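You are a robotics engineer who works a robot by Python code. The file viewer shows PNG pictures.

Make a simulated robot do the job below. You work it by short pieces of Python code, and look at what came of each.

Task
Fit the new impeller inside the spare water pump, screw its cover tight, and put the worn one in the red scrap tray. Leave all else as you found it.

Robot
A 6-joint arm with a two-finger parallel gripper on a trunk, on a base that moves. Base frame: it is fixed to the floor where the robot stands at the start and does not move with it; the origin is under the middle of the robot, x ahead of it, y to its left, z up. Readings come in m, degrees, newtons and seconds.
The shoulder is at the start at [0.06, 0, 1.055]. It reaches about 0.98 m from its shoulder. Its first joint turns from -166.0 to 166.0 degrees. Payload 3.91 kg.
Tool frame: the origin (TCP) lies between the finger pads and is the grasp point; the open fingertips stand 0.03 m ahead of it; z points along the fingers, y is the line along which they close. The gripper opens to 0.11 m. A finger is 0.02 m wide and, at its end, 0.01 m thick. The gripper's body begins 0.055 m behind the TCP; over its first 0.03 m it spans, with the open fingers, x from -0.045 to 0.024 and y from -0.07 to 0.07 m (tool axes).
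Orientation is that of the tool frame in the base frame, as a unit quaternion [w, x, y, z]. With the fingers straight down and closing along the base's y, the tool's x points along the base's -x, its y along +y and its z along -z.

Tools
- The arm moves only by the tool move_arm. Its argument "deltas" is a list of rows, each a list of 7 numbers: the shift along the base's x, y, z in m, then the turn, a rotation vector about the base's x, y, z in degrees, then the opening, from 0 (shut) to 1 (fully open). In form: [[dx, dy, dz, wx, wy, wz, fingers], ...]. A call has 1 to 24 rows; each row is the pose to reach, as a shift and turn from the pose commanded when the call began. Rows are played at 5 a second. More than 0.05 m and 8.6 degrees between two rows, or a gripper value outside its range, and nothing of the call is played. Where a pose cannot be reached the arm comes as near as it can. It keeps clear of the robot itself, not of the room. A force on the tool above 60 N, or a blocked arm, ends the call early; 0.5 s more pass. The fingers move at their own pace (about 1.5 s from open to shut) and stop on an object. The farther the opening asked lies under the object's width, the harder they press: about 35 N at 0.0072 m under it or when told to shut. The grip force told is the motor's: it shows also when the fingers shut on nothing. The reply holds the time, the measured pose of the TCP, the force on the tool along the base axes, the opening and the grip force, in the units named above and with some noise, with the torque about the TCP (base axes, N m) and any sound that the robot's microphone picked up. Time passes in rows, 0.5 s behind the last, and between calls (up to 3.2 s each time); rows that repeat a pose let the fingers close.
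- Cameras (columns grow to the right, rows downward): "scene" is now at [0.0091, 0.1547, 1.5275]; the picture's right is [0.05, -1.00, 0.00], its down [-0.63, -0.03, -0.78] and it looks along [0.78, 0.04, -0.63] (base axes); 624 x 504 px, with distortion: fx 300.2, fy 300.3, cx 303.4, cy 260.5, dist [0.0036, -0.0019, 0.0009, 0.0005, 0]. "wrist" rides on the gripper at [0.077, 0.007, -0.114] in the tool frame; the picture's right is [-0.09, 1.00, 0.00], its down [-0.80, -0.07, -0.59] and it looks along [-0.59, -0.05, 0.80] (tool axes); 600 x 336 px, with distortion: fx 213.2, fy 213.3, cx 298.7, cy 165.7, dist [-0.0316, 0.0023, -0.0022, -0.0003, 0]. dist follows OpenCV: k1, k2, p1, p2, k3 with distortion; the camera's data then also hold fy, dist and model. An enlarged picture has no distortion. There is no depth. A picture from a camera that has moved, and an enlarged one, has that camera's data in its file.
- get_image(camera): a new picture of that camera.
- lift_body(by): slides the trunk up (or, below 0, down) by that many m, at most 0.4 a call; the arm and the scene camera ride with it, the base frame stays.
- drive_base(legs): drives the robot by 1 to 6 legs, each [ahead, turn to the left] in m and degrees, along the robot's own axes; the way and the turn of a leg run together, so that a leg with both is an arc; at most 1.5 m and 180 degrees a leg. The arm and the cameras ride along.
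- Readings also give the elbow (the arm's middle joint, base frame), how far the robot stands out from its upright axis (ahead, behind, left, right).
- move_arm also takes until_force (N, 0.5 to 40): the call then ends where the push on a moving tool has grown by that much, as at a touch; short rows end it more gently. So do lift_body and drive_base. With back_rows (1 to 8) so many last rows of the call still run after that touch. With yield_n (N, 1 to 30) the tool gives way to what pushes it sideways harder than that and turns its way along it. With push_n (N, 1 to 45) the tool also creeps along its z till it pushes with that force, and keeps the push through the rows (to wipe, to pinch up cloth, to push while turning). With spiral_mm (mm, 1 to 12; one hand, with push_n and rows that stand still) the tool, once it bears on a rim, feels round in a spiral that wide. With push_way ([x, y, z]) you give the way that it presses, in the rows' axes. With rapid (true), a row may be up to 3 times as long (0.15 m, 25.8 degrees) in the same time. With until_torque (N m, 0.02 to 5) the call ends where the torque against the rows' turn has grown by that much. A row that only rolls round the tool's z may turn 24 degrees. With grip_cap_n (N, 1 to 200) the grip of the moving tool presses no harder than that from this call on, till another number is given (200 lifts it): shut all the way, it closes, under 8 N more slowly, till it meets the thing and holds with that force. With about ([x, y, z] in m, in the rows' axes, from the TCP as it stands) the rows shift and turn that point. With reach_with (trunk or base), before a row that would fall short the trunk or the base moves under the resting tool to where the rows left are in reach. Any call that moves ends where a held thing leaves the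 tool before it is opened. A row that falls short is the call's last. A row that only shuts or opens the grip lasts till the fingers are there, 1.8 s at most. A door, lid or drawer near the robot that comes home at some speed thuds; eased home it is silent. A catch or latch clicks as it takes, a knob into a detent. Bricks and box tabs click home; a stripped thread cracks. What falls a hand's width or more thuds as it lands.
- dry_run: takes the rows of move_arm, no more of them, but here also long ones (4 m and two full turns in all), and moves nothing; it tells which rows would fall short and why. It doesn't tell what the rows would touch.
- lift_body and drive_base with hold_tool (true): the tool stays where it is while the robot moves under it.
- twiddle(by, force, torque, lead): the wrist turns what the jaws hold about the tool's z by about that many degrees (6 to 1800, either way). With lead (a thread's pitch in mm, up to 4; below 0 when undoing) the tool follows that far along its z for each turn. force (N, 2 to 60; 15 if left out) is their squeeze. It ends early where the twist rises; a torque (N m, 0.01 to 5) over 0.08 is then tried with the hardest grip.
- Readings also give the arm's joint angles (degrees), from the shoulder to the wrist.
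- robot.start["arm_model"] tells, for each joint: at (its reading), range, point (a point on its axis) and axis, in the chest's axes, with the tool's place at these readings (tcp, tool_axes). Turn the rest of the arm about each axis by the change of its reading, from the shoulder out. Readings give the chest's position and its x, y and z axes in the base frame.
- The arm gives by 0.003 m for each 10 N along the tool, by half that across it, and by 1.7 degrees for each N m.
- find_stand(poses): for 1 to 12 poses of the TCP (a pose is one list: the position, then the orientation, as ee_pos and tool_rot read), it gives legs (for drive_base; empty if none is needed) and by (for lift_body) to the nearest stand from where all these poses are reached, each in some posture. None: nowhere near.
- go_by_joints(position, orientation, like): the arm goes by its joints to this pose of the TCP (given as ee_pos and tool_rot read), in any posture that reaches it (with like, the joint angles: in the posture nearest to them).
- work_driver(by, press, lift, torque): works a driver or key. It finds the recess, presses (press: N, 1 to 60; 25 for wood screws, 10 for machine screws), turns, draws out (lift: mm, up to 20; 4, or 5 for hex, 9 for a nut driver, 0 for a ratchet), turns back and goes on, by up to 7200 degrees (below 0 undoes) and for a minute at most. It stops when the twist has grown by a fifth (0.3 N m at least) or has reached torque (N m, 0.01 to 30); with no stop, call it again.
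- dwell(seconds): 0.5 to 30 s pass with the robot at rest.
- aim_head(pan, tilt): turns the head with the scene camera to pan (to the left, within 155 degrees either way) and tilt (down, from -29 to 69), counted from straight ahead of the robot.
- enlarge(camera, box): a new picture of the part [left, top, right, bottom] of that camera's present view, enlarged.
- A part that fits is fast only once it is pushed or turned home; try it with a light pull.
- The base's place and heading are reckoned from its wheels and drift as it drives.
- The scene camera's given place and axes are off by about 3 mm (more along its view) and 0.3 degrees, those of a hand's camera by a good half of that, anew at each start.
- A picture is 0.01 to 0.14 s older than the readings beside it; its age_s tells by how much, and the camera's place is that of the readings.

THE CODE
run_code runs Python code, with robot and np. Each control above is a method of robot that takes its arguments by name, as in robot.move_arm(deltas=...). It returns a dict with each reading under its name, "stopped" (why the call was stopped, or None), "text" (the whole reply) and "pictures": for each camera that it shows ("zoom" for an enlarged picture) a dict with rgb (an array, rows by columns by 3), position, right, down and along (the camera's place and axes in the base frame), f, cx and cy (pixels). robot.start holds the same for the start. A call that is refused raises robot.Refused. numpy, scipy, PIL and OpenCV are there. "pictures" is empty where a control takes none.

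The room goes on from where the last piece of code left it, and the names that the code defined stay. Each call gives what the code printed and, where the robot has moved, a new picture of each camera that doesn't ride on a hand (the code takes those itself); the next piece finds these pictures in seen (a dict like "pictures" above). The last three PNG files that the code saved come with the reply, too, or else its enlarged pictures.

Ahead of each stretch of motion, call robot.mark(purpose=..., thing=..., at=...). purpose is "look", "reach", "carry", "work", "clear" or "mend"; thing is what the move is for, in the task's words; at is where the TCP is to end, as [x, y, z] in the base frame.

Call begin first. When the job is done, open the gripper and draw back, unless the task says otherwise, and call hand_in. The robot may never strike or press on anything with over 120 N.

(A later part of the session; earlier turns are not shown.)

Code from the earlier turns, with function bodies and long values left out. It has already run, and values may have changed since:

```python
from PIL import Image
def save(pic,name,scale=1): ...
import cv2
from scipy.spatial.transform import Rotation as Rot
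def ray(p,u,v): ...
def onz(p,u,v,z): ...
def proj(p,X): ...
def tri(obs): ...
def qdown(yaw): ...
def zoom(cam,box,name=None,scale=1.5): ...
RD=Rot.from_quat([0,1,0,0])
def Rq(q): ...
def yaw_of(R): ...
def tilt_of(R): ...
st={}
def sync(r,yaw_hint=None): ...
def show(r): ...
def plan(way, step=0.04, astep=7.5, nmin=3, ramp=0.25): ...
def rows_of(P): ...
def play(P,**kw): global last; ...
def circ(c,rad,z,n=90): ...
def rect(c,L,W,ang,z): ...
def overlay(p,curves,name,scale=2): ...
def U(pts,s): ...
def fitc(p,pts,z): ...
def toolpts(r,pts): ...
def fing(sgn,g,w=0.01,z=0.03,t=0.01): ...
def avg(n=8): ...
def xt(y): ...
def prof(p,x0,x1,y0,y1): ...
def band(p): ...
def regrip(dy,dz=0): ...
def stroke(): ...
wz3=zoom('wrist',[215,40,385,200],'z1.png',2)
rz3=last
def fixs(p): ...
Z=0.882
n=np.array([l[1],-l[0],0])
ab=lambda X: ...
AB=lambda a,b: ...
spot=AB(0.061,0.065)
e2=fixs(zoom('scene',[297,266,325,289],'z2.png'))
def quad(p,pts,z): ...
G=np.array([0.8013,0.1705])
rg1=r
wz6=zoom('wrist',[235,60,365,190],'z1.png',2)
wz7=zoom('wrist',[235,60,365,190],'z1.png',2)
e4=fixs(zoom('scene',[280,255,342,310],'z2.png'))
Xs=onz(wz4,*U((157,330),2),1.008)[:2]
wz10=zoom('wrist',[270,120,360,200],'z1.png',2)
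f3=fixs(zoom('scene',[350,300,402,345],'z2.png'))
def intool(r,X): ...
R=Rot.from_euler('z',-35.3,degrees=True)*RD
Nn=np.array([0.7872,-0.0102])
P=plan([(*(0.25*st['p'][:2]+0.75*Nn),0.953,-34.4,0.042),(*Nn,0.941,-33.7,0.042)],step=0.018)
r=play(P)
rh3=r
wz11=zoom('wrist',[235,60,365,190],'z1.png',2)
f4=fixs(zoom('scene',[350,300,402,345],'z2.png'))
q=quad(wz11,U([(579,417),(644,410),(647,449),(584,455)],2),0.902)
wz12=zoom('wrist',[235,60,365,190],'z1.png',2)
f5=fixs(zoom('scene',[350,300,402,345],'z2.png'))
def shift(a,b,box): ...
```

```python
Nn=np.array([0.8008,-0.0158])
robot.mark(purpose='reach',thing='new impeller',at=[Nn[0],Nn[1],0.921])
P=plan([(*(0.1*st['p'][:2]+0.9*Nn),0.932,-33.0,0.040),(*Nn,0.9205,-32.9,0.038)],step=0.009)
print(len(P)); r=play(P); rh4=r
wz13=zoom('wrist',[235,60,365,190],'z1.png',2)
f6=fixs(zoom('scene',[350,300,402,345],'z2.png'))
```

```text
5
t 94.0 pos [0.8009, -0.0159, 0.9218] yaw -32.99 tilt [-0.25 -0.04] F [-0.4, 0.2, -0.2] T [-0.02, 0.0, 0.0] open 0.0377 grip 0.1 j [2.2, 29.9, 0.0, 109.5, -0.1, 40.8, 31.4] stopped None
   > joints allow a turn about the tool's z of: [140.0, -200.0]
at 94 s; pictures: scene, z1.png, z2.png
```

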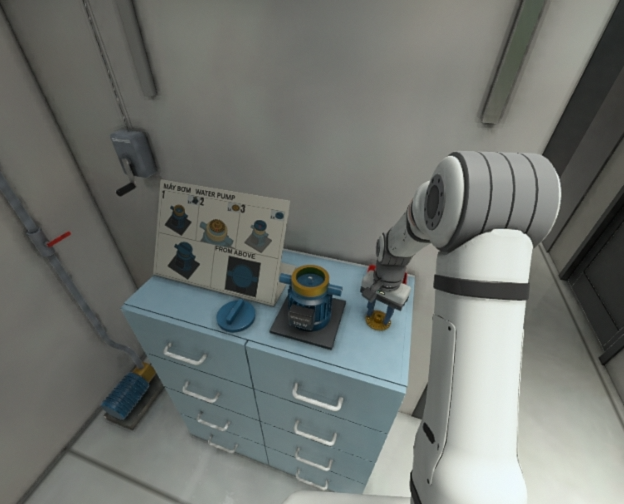

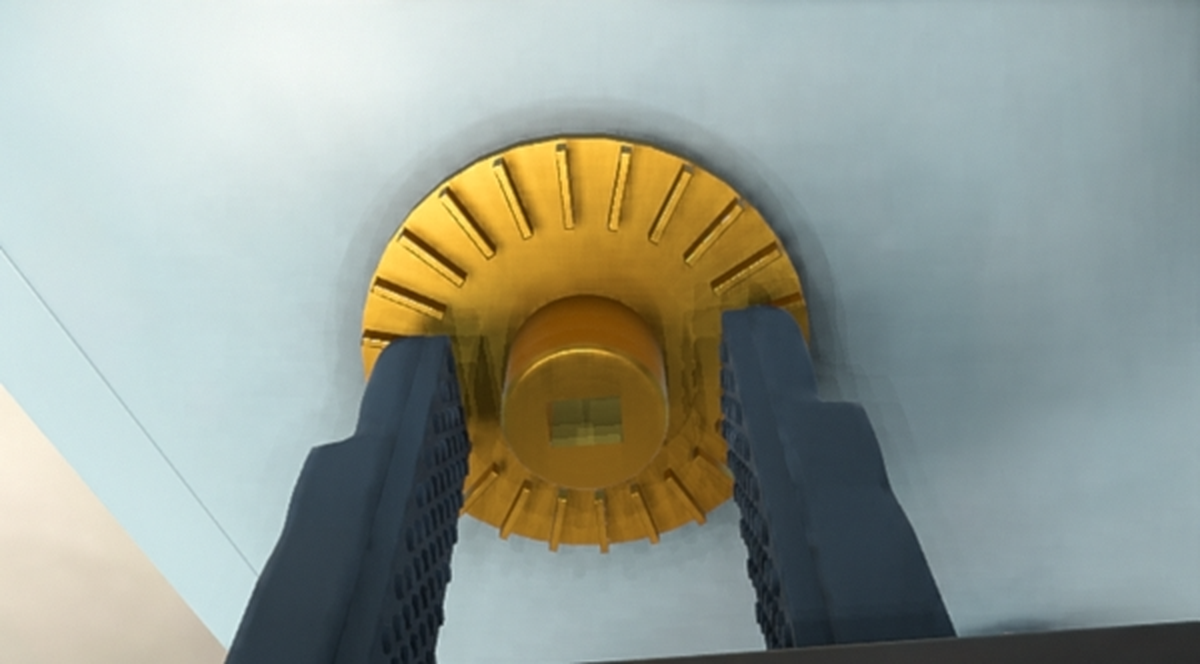

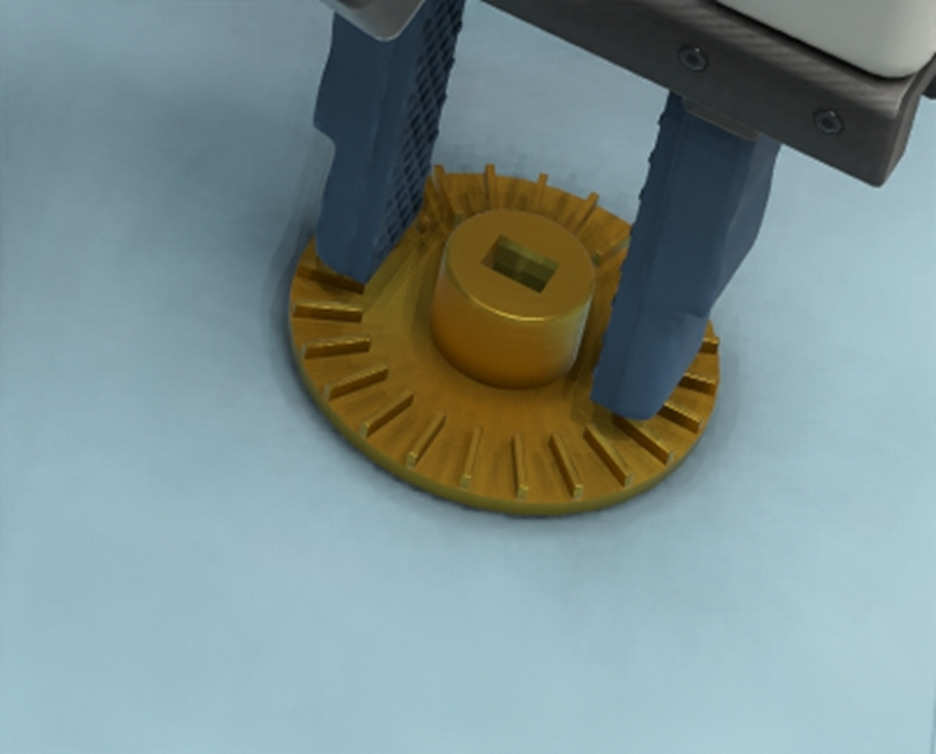

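```python
r=play(np.array([[*Nn,0.9205,-32.9,0.0]]*2))
assert 0.021<r['opening']<0.026
robot.mark(purpose='carry',thing='new impeller',at=[G[0],G[1],1.048])
P=plan([(*Nn,0.965,-32,0),(0.801,-0.006,1.04,-27,0),(0.801,0.05,1.092,-21,0),(0.8013,0.13,1.097,-16,0),(*G,1.081,-15,0)],step=0.032)
print(len(P)); r=play(P); rh5=r
wz14=zoom('wrist',[235,60,365,190],'z1.png',2)
e6=fixs(zoom('scene',[280,255,342,310],'z2.png'))
```

```text
t 94.9 pos [0.8007, -0.0159, 0.9223] yaw -32.99 tilt [-0.25 -0.04] F [0.9, -0.1, 0.8] T [0.01, -0.08, 0.0] open 0.0237 grip 34.9 j [2.2, 29.8, 0.0, 109.5, -0.1, 40.9, 31.4] stopped None
   > mean force: [-0.48, -0.07, 0.44]
   > joints allow a turn about the tool's z of: [140.0, -200.0]
14
t 98.1 pos [0.7999, 0.1713, 1.0816] yaw -15.40 tilt [-0.03 -0.23] F [-0.1, -0.1, -1.2] T [-0.03, 0.03, -0.02] open 0.0236 grip 35.4 j [-18.5, 21.2, 0.0, 94.7, -0.2, 64.3, 34.3] stopped None
   > joints allow a turn about the tool's z of: [130.0, -200.0]
at 98 s; pictures: scene, z1.png, z2.png
```

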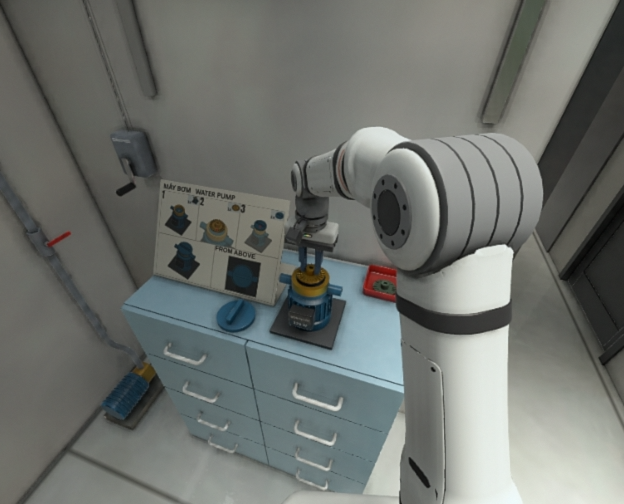

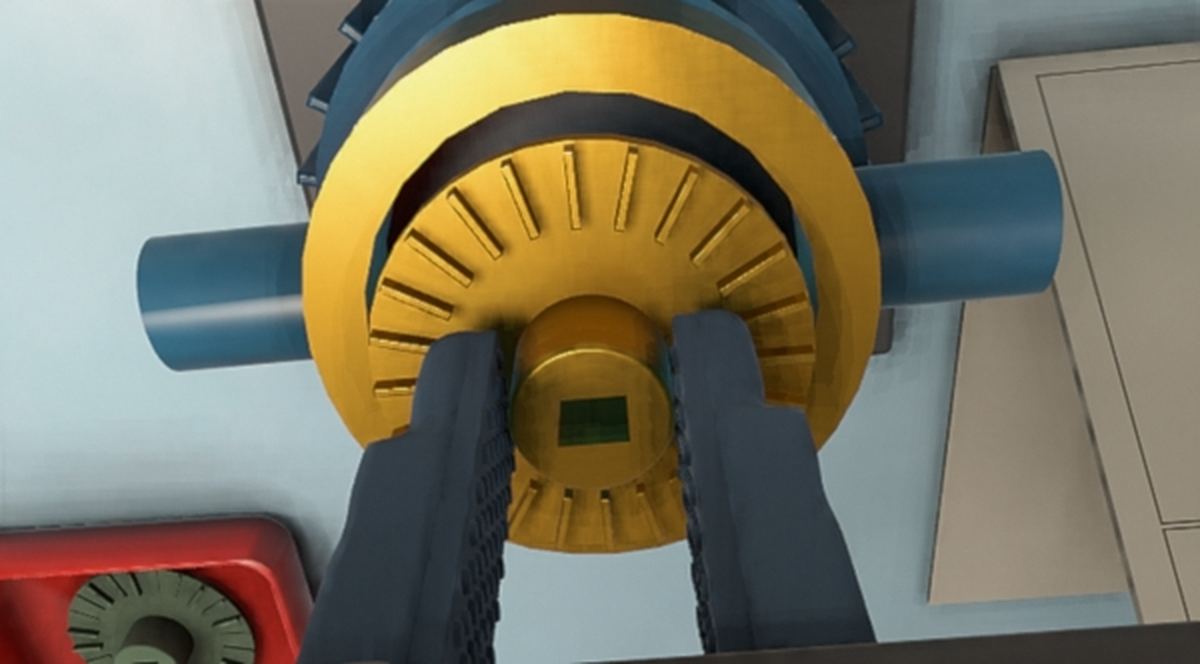

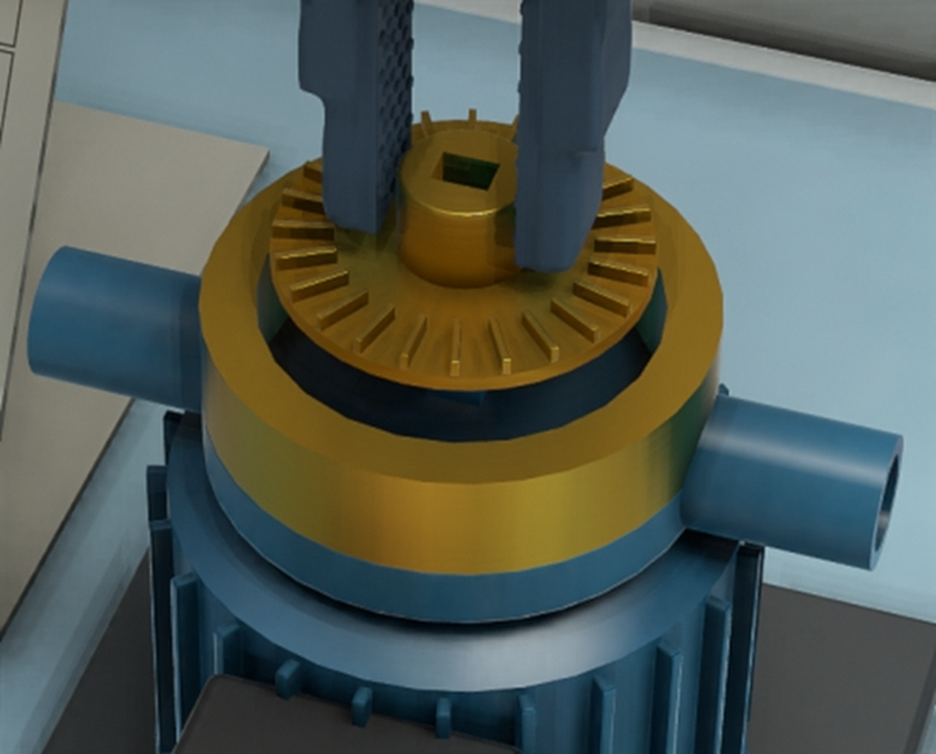

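```python
def crop(p,box,k,name,gain=1.0):
    x0,y0,x1,y1=box
    im=np.clip(p['rgb'][y0:y1,x0:x1].astype(float)*gain,0,255).astype(np.uint8)
    Image.fromarray(im).resize(((x1-x0)*k,(y1-y0)*k),Image.BICUBIC).save(name)
def side(ps,box,k,name,gains):
    x0,y0,x1,y1=box
    ims=[np.clip(255*(p['rgb'][y0:y1,x0:x1].astype(float)/255)**g,0,255).astype(np.uint8) for p,g in zip(ps,gains)]
    im=np.hstack(ims); Image.fromarray(im).resize((im.shape[1]*k,im.shape[0]*k),Image.BICUBIC).save(name)
side([wz7,wz14],(170,50,430,290),3,'z1.png',[0.5,0.8])
side([e4,e6],(170,50,450,280),3,'z2.png',[0.5,0.7])
print(wz7['f'],wz7['cx'],wz7['cy'],e4['f'])
```

```text
540.6 296.5 269.7 2750.1
at 98 s; pictures: z1.png, z2.png
```

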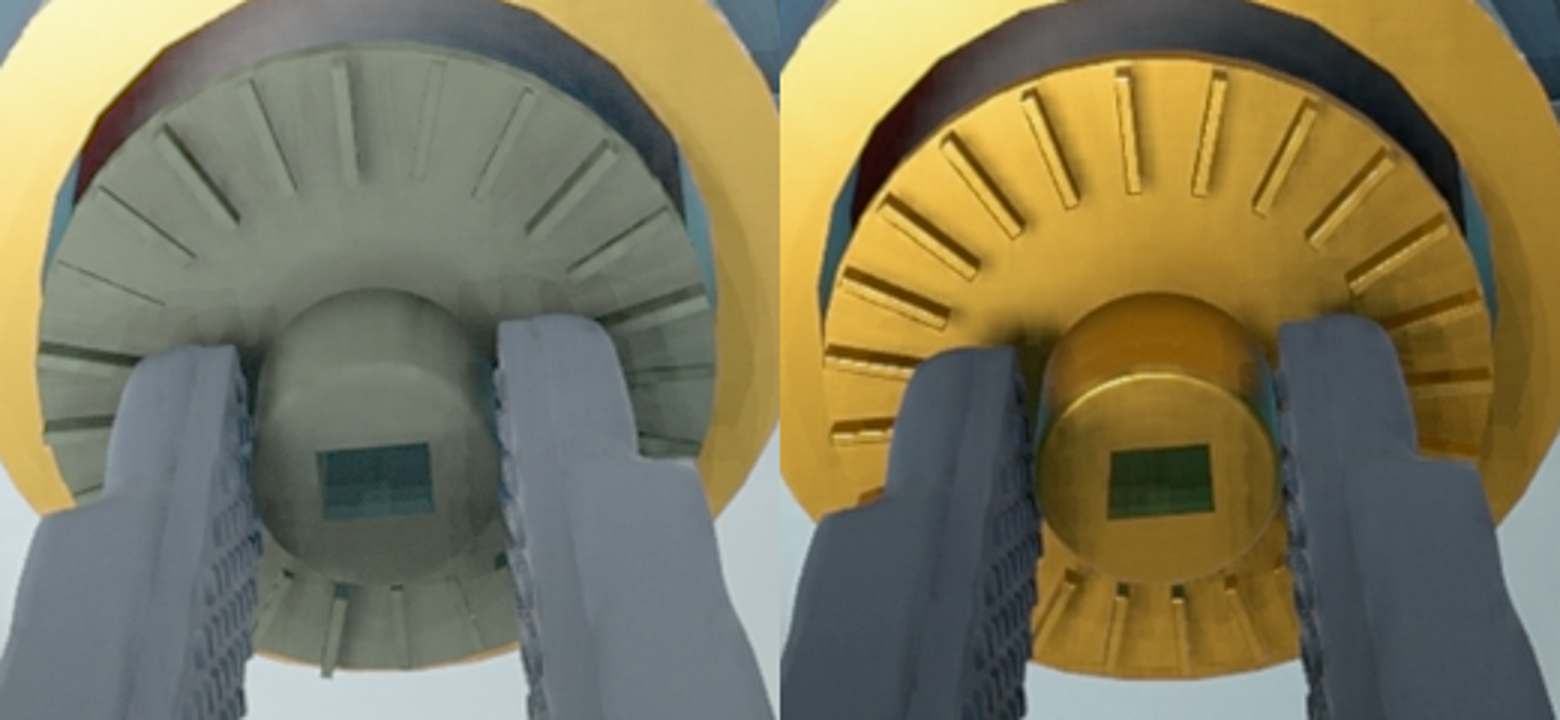

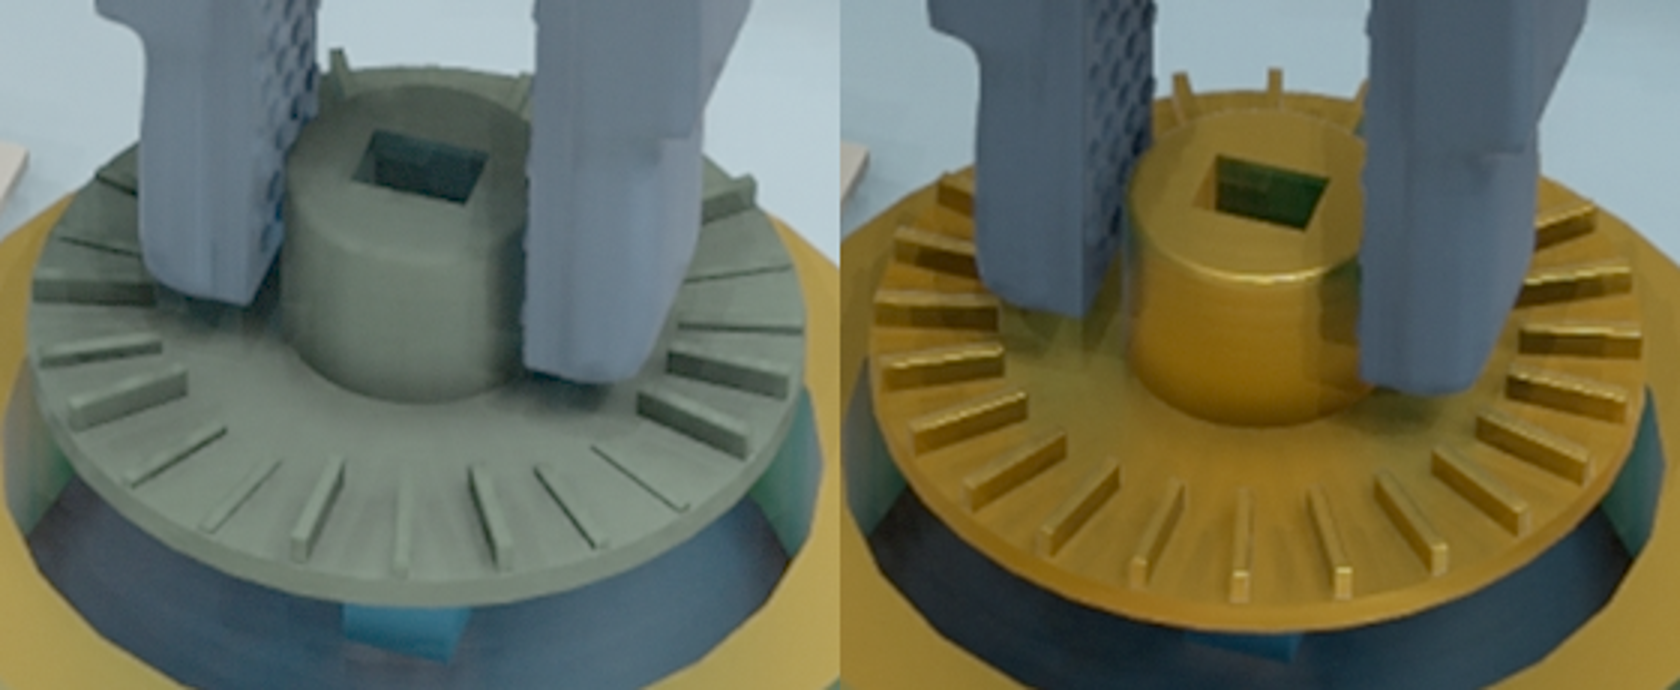

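```python
def C3(pts,x0,y0,dx=0): return (np.array(pts,float)-[dx,0]+0.5)/3-0.5+[x0,y0]
ws=C3([(374,130),(490,153),(465,204),(351,181)],170,50); ns=C3([(1216,155),(1331,178),(1305,231),(1190,206)],170,50,840)
print('worn',quad(e4,ws,1.030+0.034)); 
for dz in (0.0015,0.0025): print('new',dz,quad(e6,ns,1.030+0.033-dz))
print('on shaft',quad(e2,U([(420,336),(513,354),(493,400),(399,380)],1.5),1.030))
ww=C3([(317,451),(429,442),(434,512),(323,520)],170,50); nw=C3([(1106,452),(1210,443),(1215,511),(1108,520)],170,50,780)
print(quad(wz7,ww,1.064),quad(wz14,nw,1.061))
rim7=U([(305,285),(330,172),(420,60),(580,6),(720,36),(830,125),(882,290),(850,400),(340,400)],2)
rim14=U([(303,290),(330,175),(420,64),(580,12),(720,41),(830,128),(882,292),(850,403),(340,408)],2)
print(fitc(wz7,rim7,1.031),fitc(wz14,rim14,1.031))
```

```text
worn (array([0.8008, 0.1702]), np.float64(0.0105), np.float64(0.0073), np.float64(76.3), np.float64(75.8))
new 0.0015 (array([0.8004, 0.1702]), np.float64(0.0105), np.float64(0.0075), np.float64(75.6), np.float64(74.8))
new 0.0025 (array([0.8016, 0.1703]), np.float64(0.0105), np.float64(0.0075), np.float64(75.6), np.float64(74.8))
on shaft (array([0.801 , 0.1704]), np.float64(0.0104), np.float64(0.0076), np.float64(76.7), np.float64(75.7))
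(array([0.8013, 0.1701]), np.float64(0.0106), np.float64(0.0076), np.float64(74.9), np.float64(73.8)) (array([0.8021, 0.171 ]), np.float64(0.0102), np.float64(0.0076), np.float64(75.5), np.float64(72.2))
(array([0.8011, 0.1708, 0.0473]), np.float64(0.0003)) (array([0.8009, 0.1713, 0.0474]), np.float64(0.0003))
at 98 s; pictures: none, as the robot has not moved
```

```python
G2=np.array([0.8009,0.1705])
zs=[1.077,1.073,1.070,1.0675,1.065,1.0625,1.060,1.057,1.054,1.052,1.050,1.048,1.046]
r=play(np.array([[*G2,z,-15,0] for z in zs]),until_force=7)
st['p'][:2]=G2; st['yaw']=-15
wz15=zoom('wrist',[235,60,365,190],'z1.png',2)
e7=fixs(zoom('scene',[297,266,325,289],'z2.png'))
```

```text
t 101.3 pos [0.7995, 0.1711, 1.0516] yaw -15.17 tilt [-0.16 -0.33] F [-3.7, -0.3, 0.9] T [-0.01, 0.05, 0.04] open 0.0236 grip 35.3 j [-18.5, 22.8, 0.0, 97.1, -0.1, 60.2, 34.3] stopped stopped in row 13: the force on the tool changed by as much as was asked; the commanded pose now lies on the row's line, as far along as the tool got
   > joints allow a turn about the tool's z of: [130.0, -200.0]
   > stopped in row 13: the force on the tool changed by as much as was asked; the commanded pose now lies on the row's line, as far along as the tool got
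at 101 s; pictures: scene, z1.png, z2.png
```

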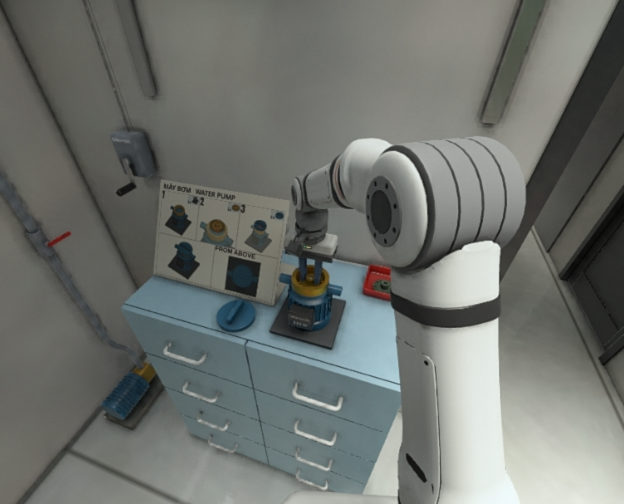

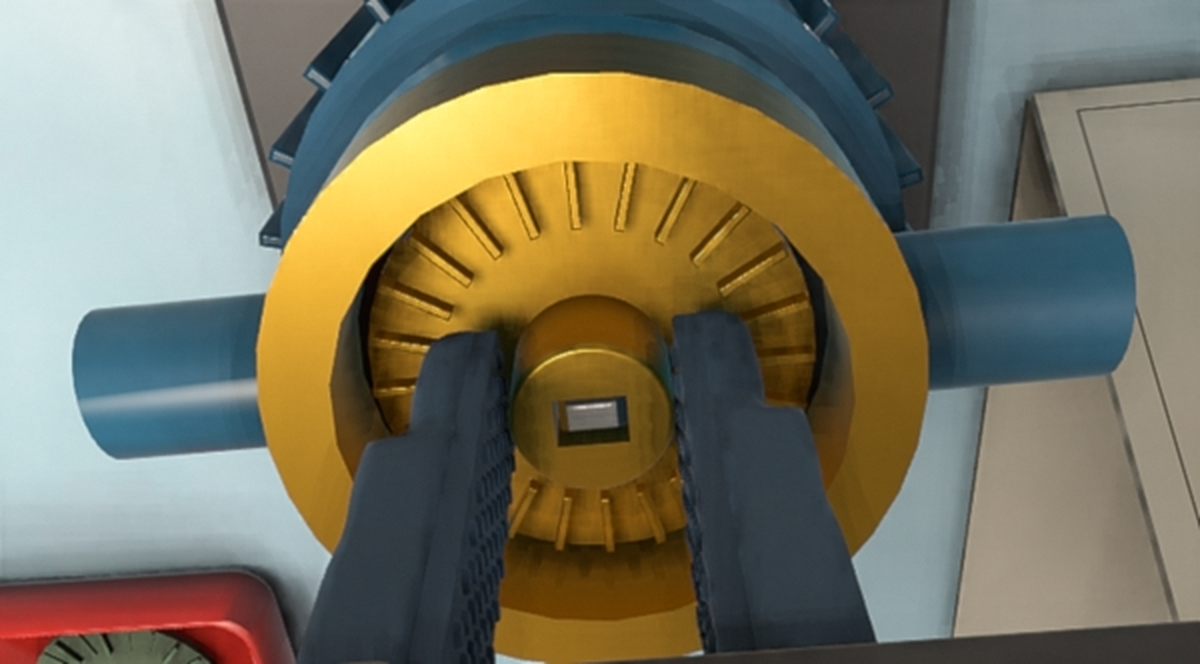

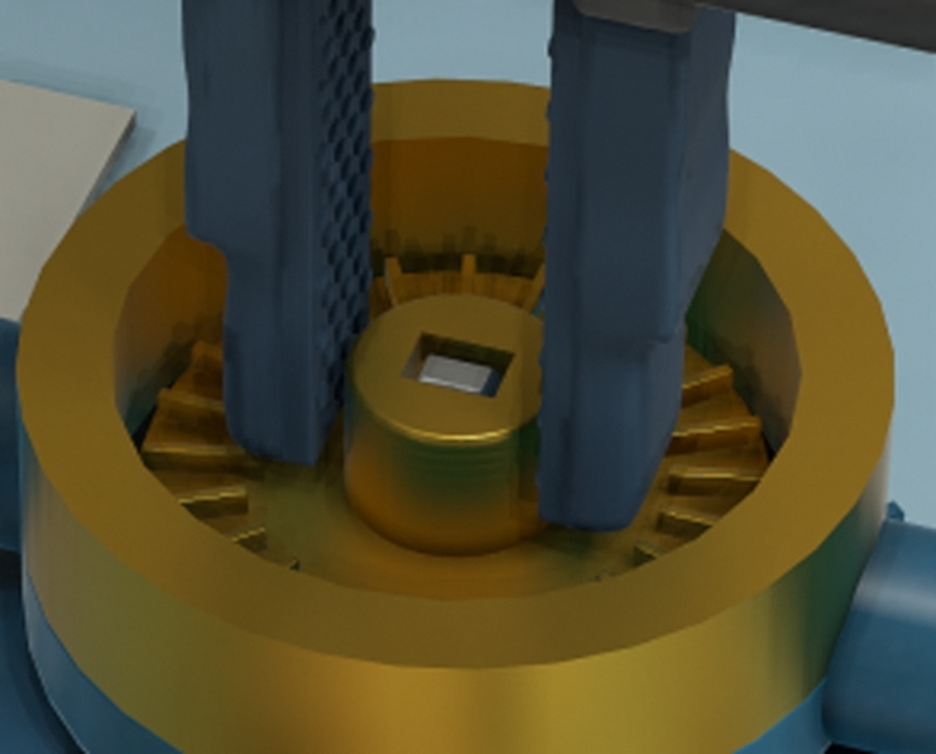

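```python
robot.mark(purpose='work',thing='new impeller',at=[0.8004,0.1705,1.0505])
G3=np.array([0.8004,0.1705]); z0=st['p'][2]
r=play(np.array([[*G3,z0-d,-15,0] for d in (0.0015,0.003,0.0045,0.0055,0.0055,0.0055)]),until_force=22)
e8=fixs(zoom('scene',[297,266,325,289],'z2.png'))
print(shift(e7,e8,(250,205,360,290)))
```

```text
t 102.7 pos [0.7994, 0.1711, 1.0516] yaw -15.29 tilt [ 0.1  -0.13] F [-0.3, -0.4, 10.5] T [-0.01, 0.09, -0.01] open 0.0236 grip 34.9 j [-18.5, 22.8, 0.0, 97.2, -0.2, 60.0, 34.4] stopped None
   > mean force: [-0.59, 0.22, 11.52]
   > joints allow a turn about the tool's z of: [130.0, -200.0]
((-0.5098462968374591, 0.16905307761916788), 0.8398187400676586)
at 103 s; pictures: scene, z2.png
```

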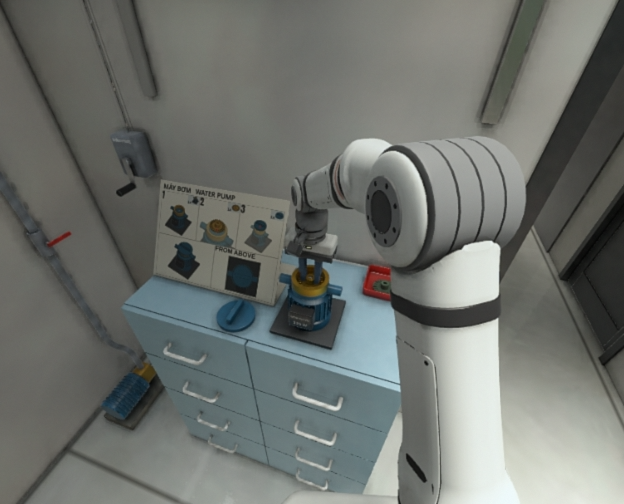

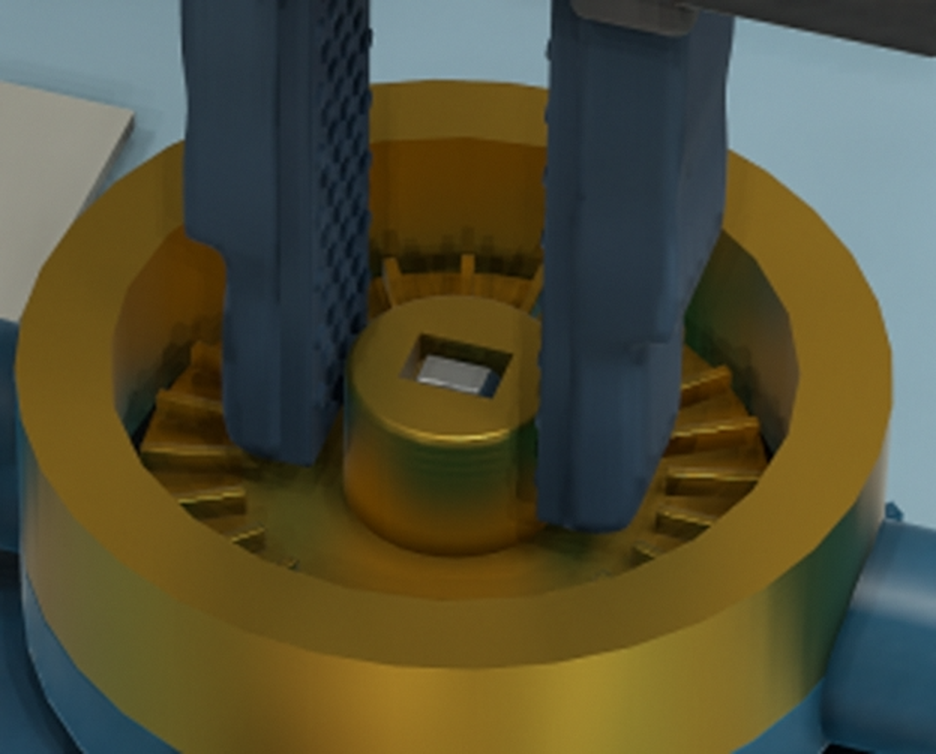

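```python
robot.mark(purpose='clear',thing='new impeller',at=[G3[0],G3[1],1.095])
r=play(np.array([[*G3,1.0505,-15,0],[*G3,1.0505,-15,0.034]]))
r=play(plan([(*G3,1.092,-15,0.034)],step=0.02)); 
wz16=zoom('wrist',[235,45,365,175],'z1.png',2)
e9=fixs(zoom('scene',[205,255,345,345],'z2.png'))
```

```text
t 103.6 pos [0.8003, 0.1709, 1.0499] yaw -14.70 tilt [ 0.1  -0.13] F [-0.6, -0.4, 0.6] T [0.0, 0.0, -0.01] open 0.0337 grip 0.0 j [-18.5, 22.8, 0.0, 97.5, -0.2, 59.7, 33.9] stopped None
   > joints allow a turn about the tool's z of: [130.0, -200.0]
t 104.6 pos [0.8007, 0.1688, 1.0925] yaw -14.70 tilt [ 0.1  -0.13] F [0.6, 0.3, 0.1] T [-0.01, -0.01, 0.02] open 0.0337 grip 0.0 j [-18.3, 20.5, 0.0, 93.9, -0.2, 65.5, 33.6] stopped None
   > joints allow a turn about the tool's z of: [130.0, -200.0]
at 105 s; pictures: scene, z1.png, z2.png
```

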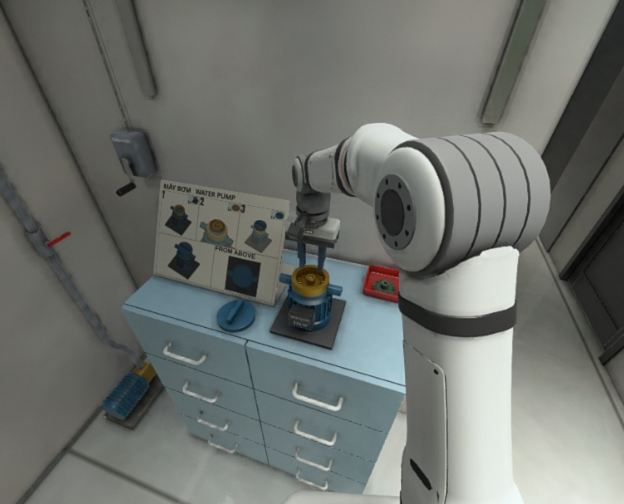

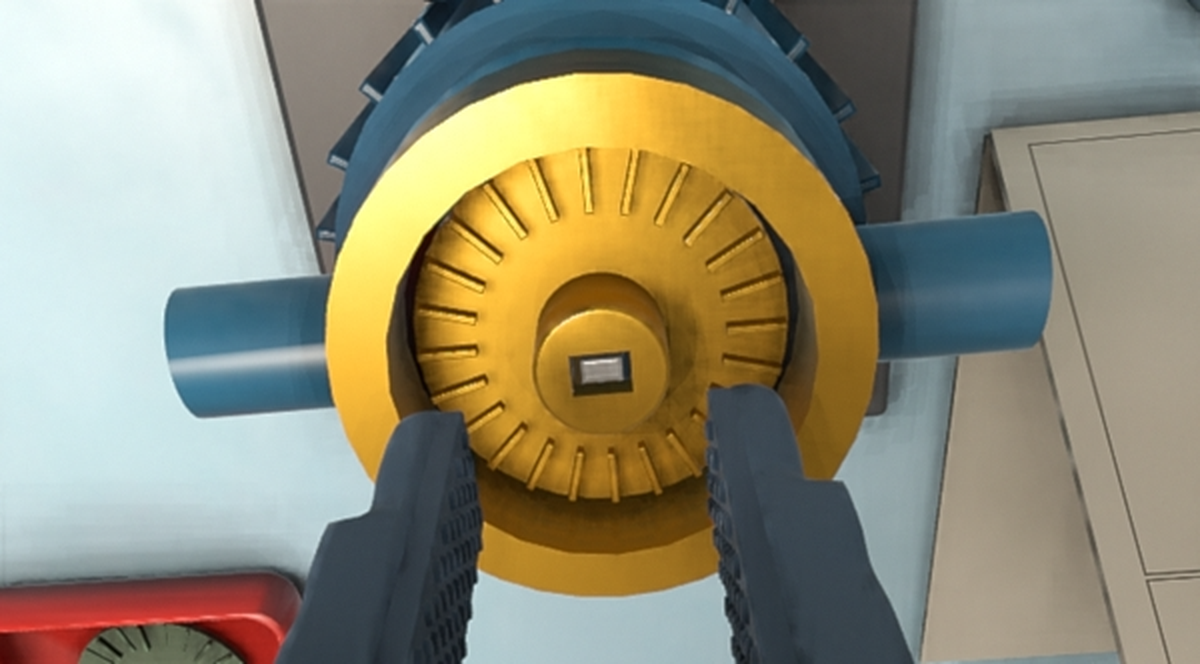

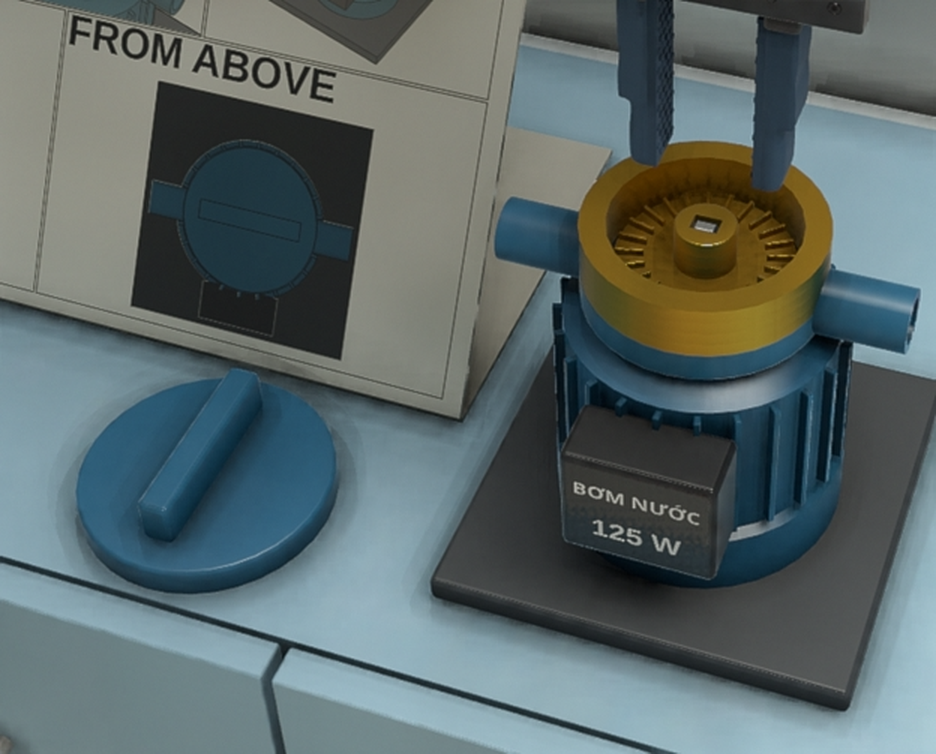

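```python
robot.mark(purpose='reach',thing='pump cover',at=[spot[0],spot[1],0.9245])
P=plan([(*AB(0.10,-0.05),1.10,-15,0.04),(*AB(0.066,0.045),1.055,-15,0.04),(*spot,0.995,-15,0.04),(*spot,0.955,-15,0.04)],step=0.035)
print(len(P)); r=play(P); rh6=r
wz17=zoom('wrist',[215,40,385,200],'z1.png',2)
d2=zoom('scene',[195,265,285,340],'z2.png')
```

```text
12
t 107.5 pos [0.7899, 0.3722, 0.9549] yaw -14.70 tilt [0. 0.] F [-1.0, 0.9, -0.7] T [0.02, 0.03, -0.01] open 0.0397 grip 0.0 j [-36.8, 40.2, 0.0, 83.8, -0.1, 56.0, 52.2] stopped None
   > joints allow a turn about the tool's z of: [120.0, -220.0]
at 108 s; pictures: scene, z1.png, z2.png
```

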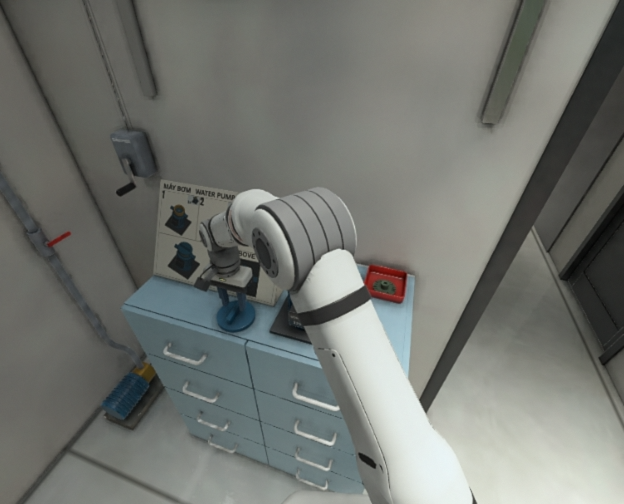

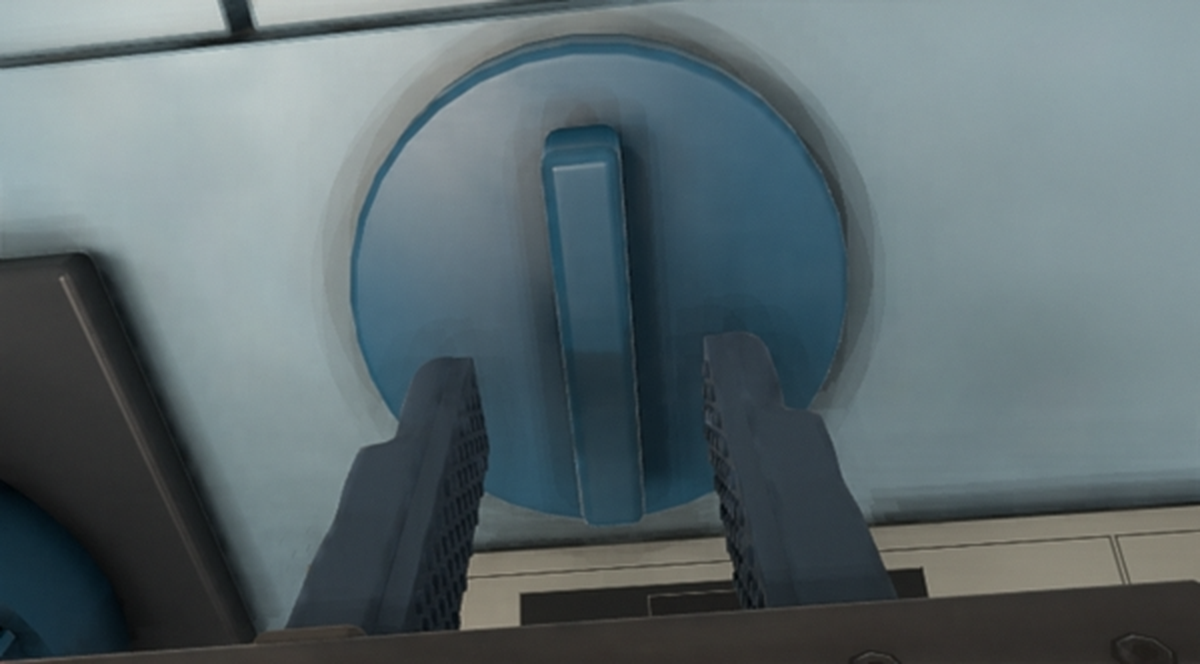

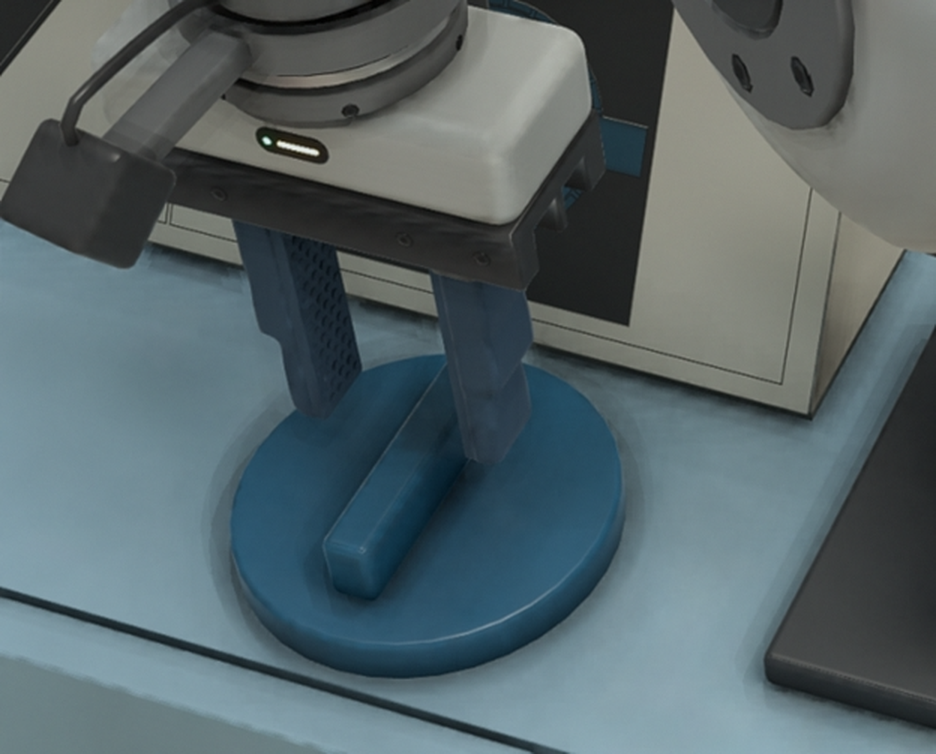

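```python
wp=U([(351,285),(358,355),(385,410),(490,497),(540,515),(660,514),(712,495),(830,368),(846,290),(838,210),(360,215)],2)
for z in (0.891,0.8926,0.894):
    f,e_=fitc(wz17,wp,z); print(z,f,e_,intool(rh6,[f[0],f[1],z]).round(4))
```

```text
0.891 [0.7911 0.3727 0.0537] 0.0005 [-0.001   0.0008  0.0639]
0.8926 [0.7904 0.3729 0.0532] 0.0005 [-0.0003  0.0008  0.0623]
0.894 [0.7898 0.3731 0.0528] 0.0005 [0.0003 0.0008 0.0609]
at 108 s; pictures: none, as the robot has not moved
```

```python
sp2=spot+np.array([-0.0005,0.0012])
P=plan([(*sp2,0.94,-15.2,0.034),(*sp2,0.9245,-15.2,0.03)],step=0.012)
P=np.vstack([P,[*sp2,0.9245,-15.2,0],[*sp2,0.9245,-15.2,0]])
r=play(P); rg3=r
wz18=zoom('wrist',[215,40,385,200],'z1.png',2)
```

```text
t 109.6 pos [0.7883, 0.3759, 0.9244] yaw -14.95 tilt [-0.01 -0.11] F [-0.2, -1.8, 0.1] T [-0.12, -0.03, -0.05] open 0.0135 grip 35.0 j [-37.1, 42.6, 0.0, 84.7, -0.1, 52.7, 52.7] stopped None
   > mean force: [-0.37, -0.89, 0.52]
   > joints allow a turn about the tool's z of: [120.0, -220.0]
at 110 s; pictures: scene, z1.png
```

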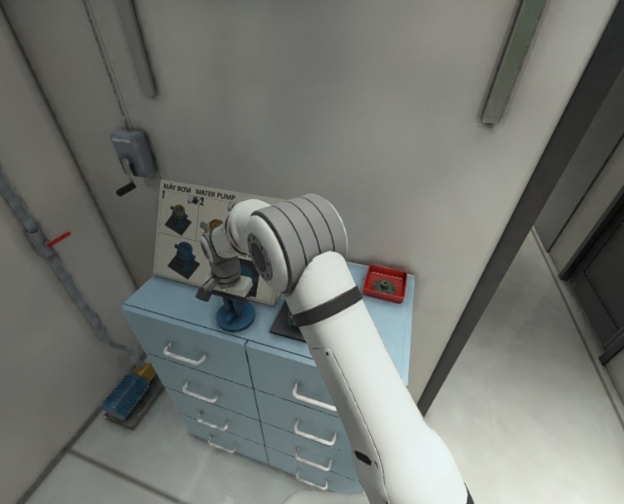

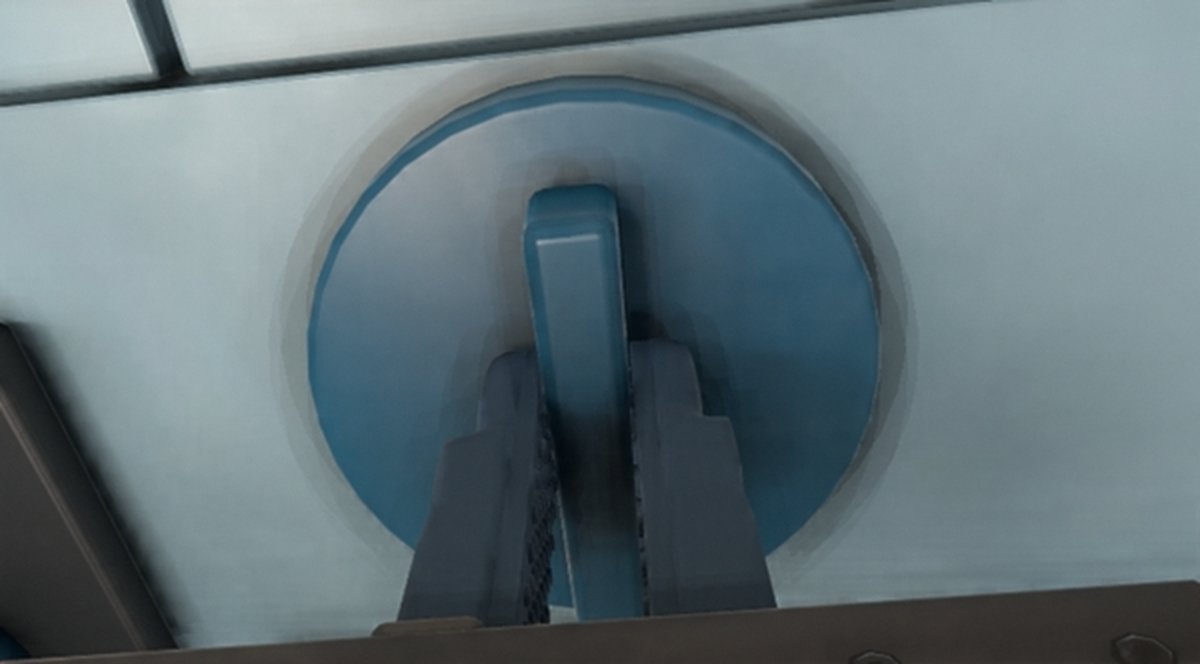

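```python
wp18=U([(308,350),(318,420),(350,490),(405,545),(785,542),(850,465),(879,350),(862,255),(327,262)],2)
wp3=U([(307,330),(318,410),(345,475),(400,535),(790,525),(850,445),(877,340),(860,240),(325,250)],2)
def inhand(p,r,pts):
    out=[]
    for dz in (0.031,0.032,0.033):
        z=r['ee_pos'][2]-dz; f,e_=fitc(p,pts,z); out.append((intool(r,[f[0],f[1],z]).round(4),f[2],e_))
    return out
print(inhand(wz18,rg3,wp18)); print(inhand(wz3,rz3,wp3))
def side2(ps,k,name):
    im=np.vstack([np.clip(255*(p['rgb'].astype(float)/255)**0.7,0,255).astype(np.uint8)[:, 120:480] for p in ps]); 
    im=np.hstack([im[:332],im[332:]]); Image.fromarray(im).resize((im.shape[1]*k,im.shape[0]*k),Image.BICUBIC).save(name)
side2([wz3,wz18],2,'z1.png')
cur=lambda r,ex,dz:[toolpts(r,np.c_[circ((ex,-0.0007),0.0527,0)[:,:2],np.full(90,dz)])]
overlay(wz18,cur(rg3,-0.0009,0.032)+cur(rg3,-0.003,0.032),'z2.png',2)
```

```text
[(array([-0.0023, -0.0019,  0.031 ]), np.float64(0.0526), np.float64(0.0005)), (array([-0.0029, -0.002 ,  0.032 ]), np.float64(0.0529), np.float64(0.0005)), (array([-0.0034, -0.002 ,  0.033 ]), np.float64(0.0533), np.float64(0.0005))]
[(array([-0.0004, -0.0007,  0.031 ]), np.float64(0.0522), np.float64(0.0007)), (array([-0.0009, -0.0007,  0.032 ]), np.float64(0.0526), np.float64(0.0007)), (array([-0.0015, -0.0008,  0.033 ]), np.float64(0.053), np.float64(0.0007))]
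at 110 s; pictures: z1.png, z2.png
```

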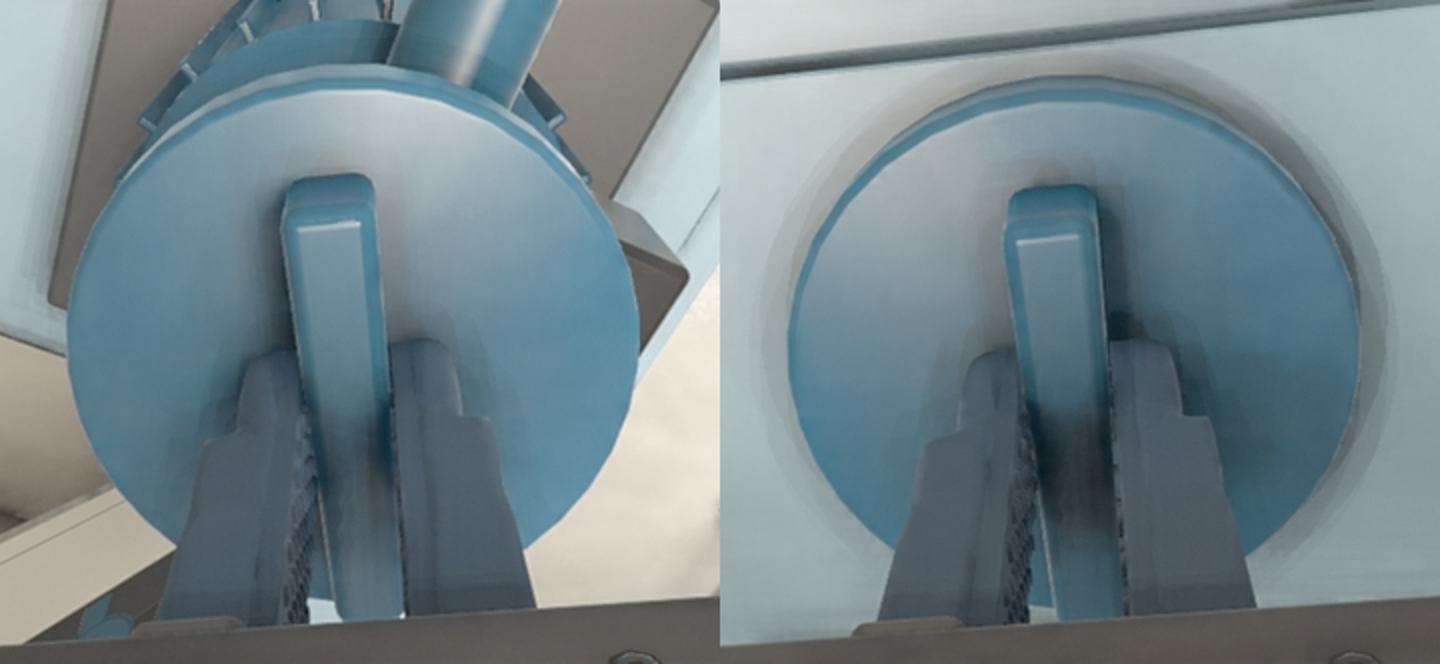

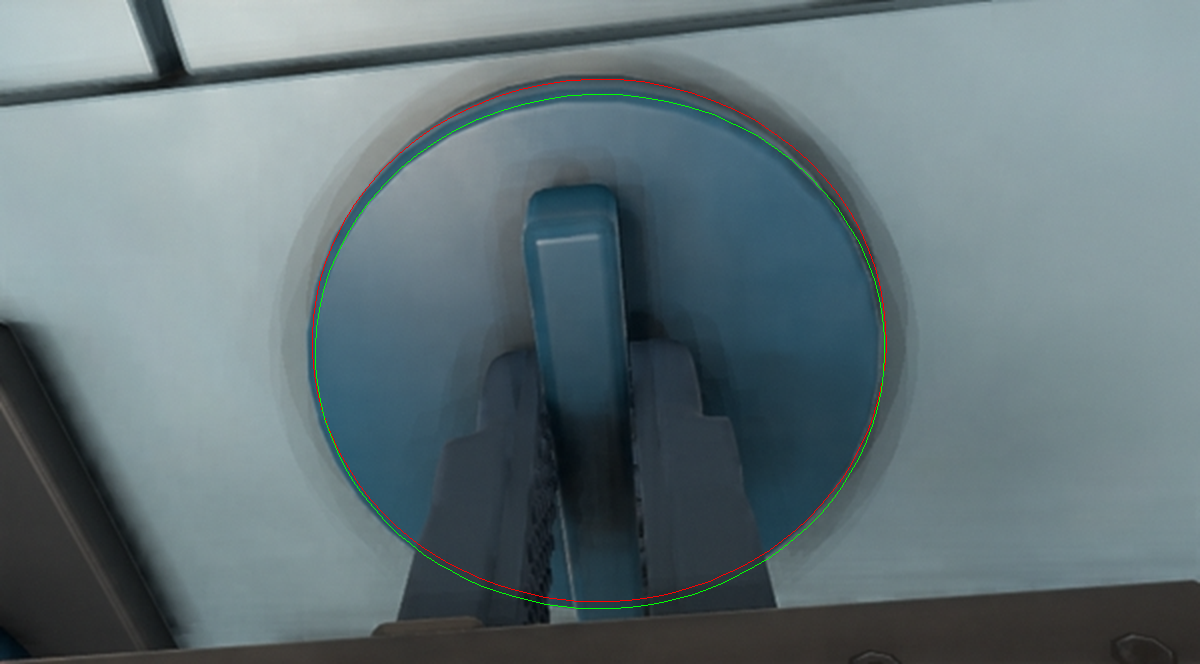

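```python
Cc=np.array([0.8011,0.1705]); ee=0.0015
TC=lambda y:Cc+ee*xt(y)
robot.mark(purpose='carry',thing='pump cover',at=[*TC(102.4),1.074])
P=plan([(*sp2,0.985,-10,0),(*AB(0.062,0.055),1.06,15,0),(*AB(0.092,-0.04),1.108,60,0),(*TC(102.4),1.10,96,0),(*TC(102.4),1.085,102.4,0)],ramp=0.15)
print(len(P)); r=play(P); rh7=r
wz19=zoom('wrist',[215,40,385,200],'z1.png',2)
h1=zoom('scene',[262,245,358,352],'z2.png')
```

```text
20
t 114.3 pos [0.802, 0.1686, 1.0842] yaw 102.25 tilt [ 0.02 -0.16] F [-0.2, -0.1, -2.9] T [-0.01, -0.02, 0.0] open 0.0135 grip 35.0 j [-18.1, 21.1, 0.0, 94.5, -0.1, 64.5, -83.6] stopped None
   > joints allow a turn about the tool's z of: [250.0, -80.0]
at 114 s; pictures: scene, z1.png, z2.png
```

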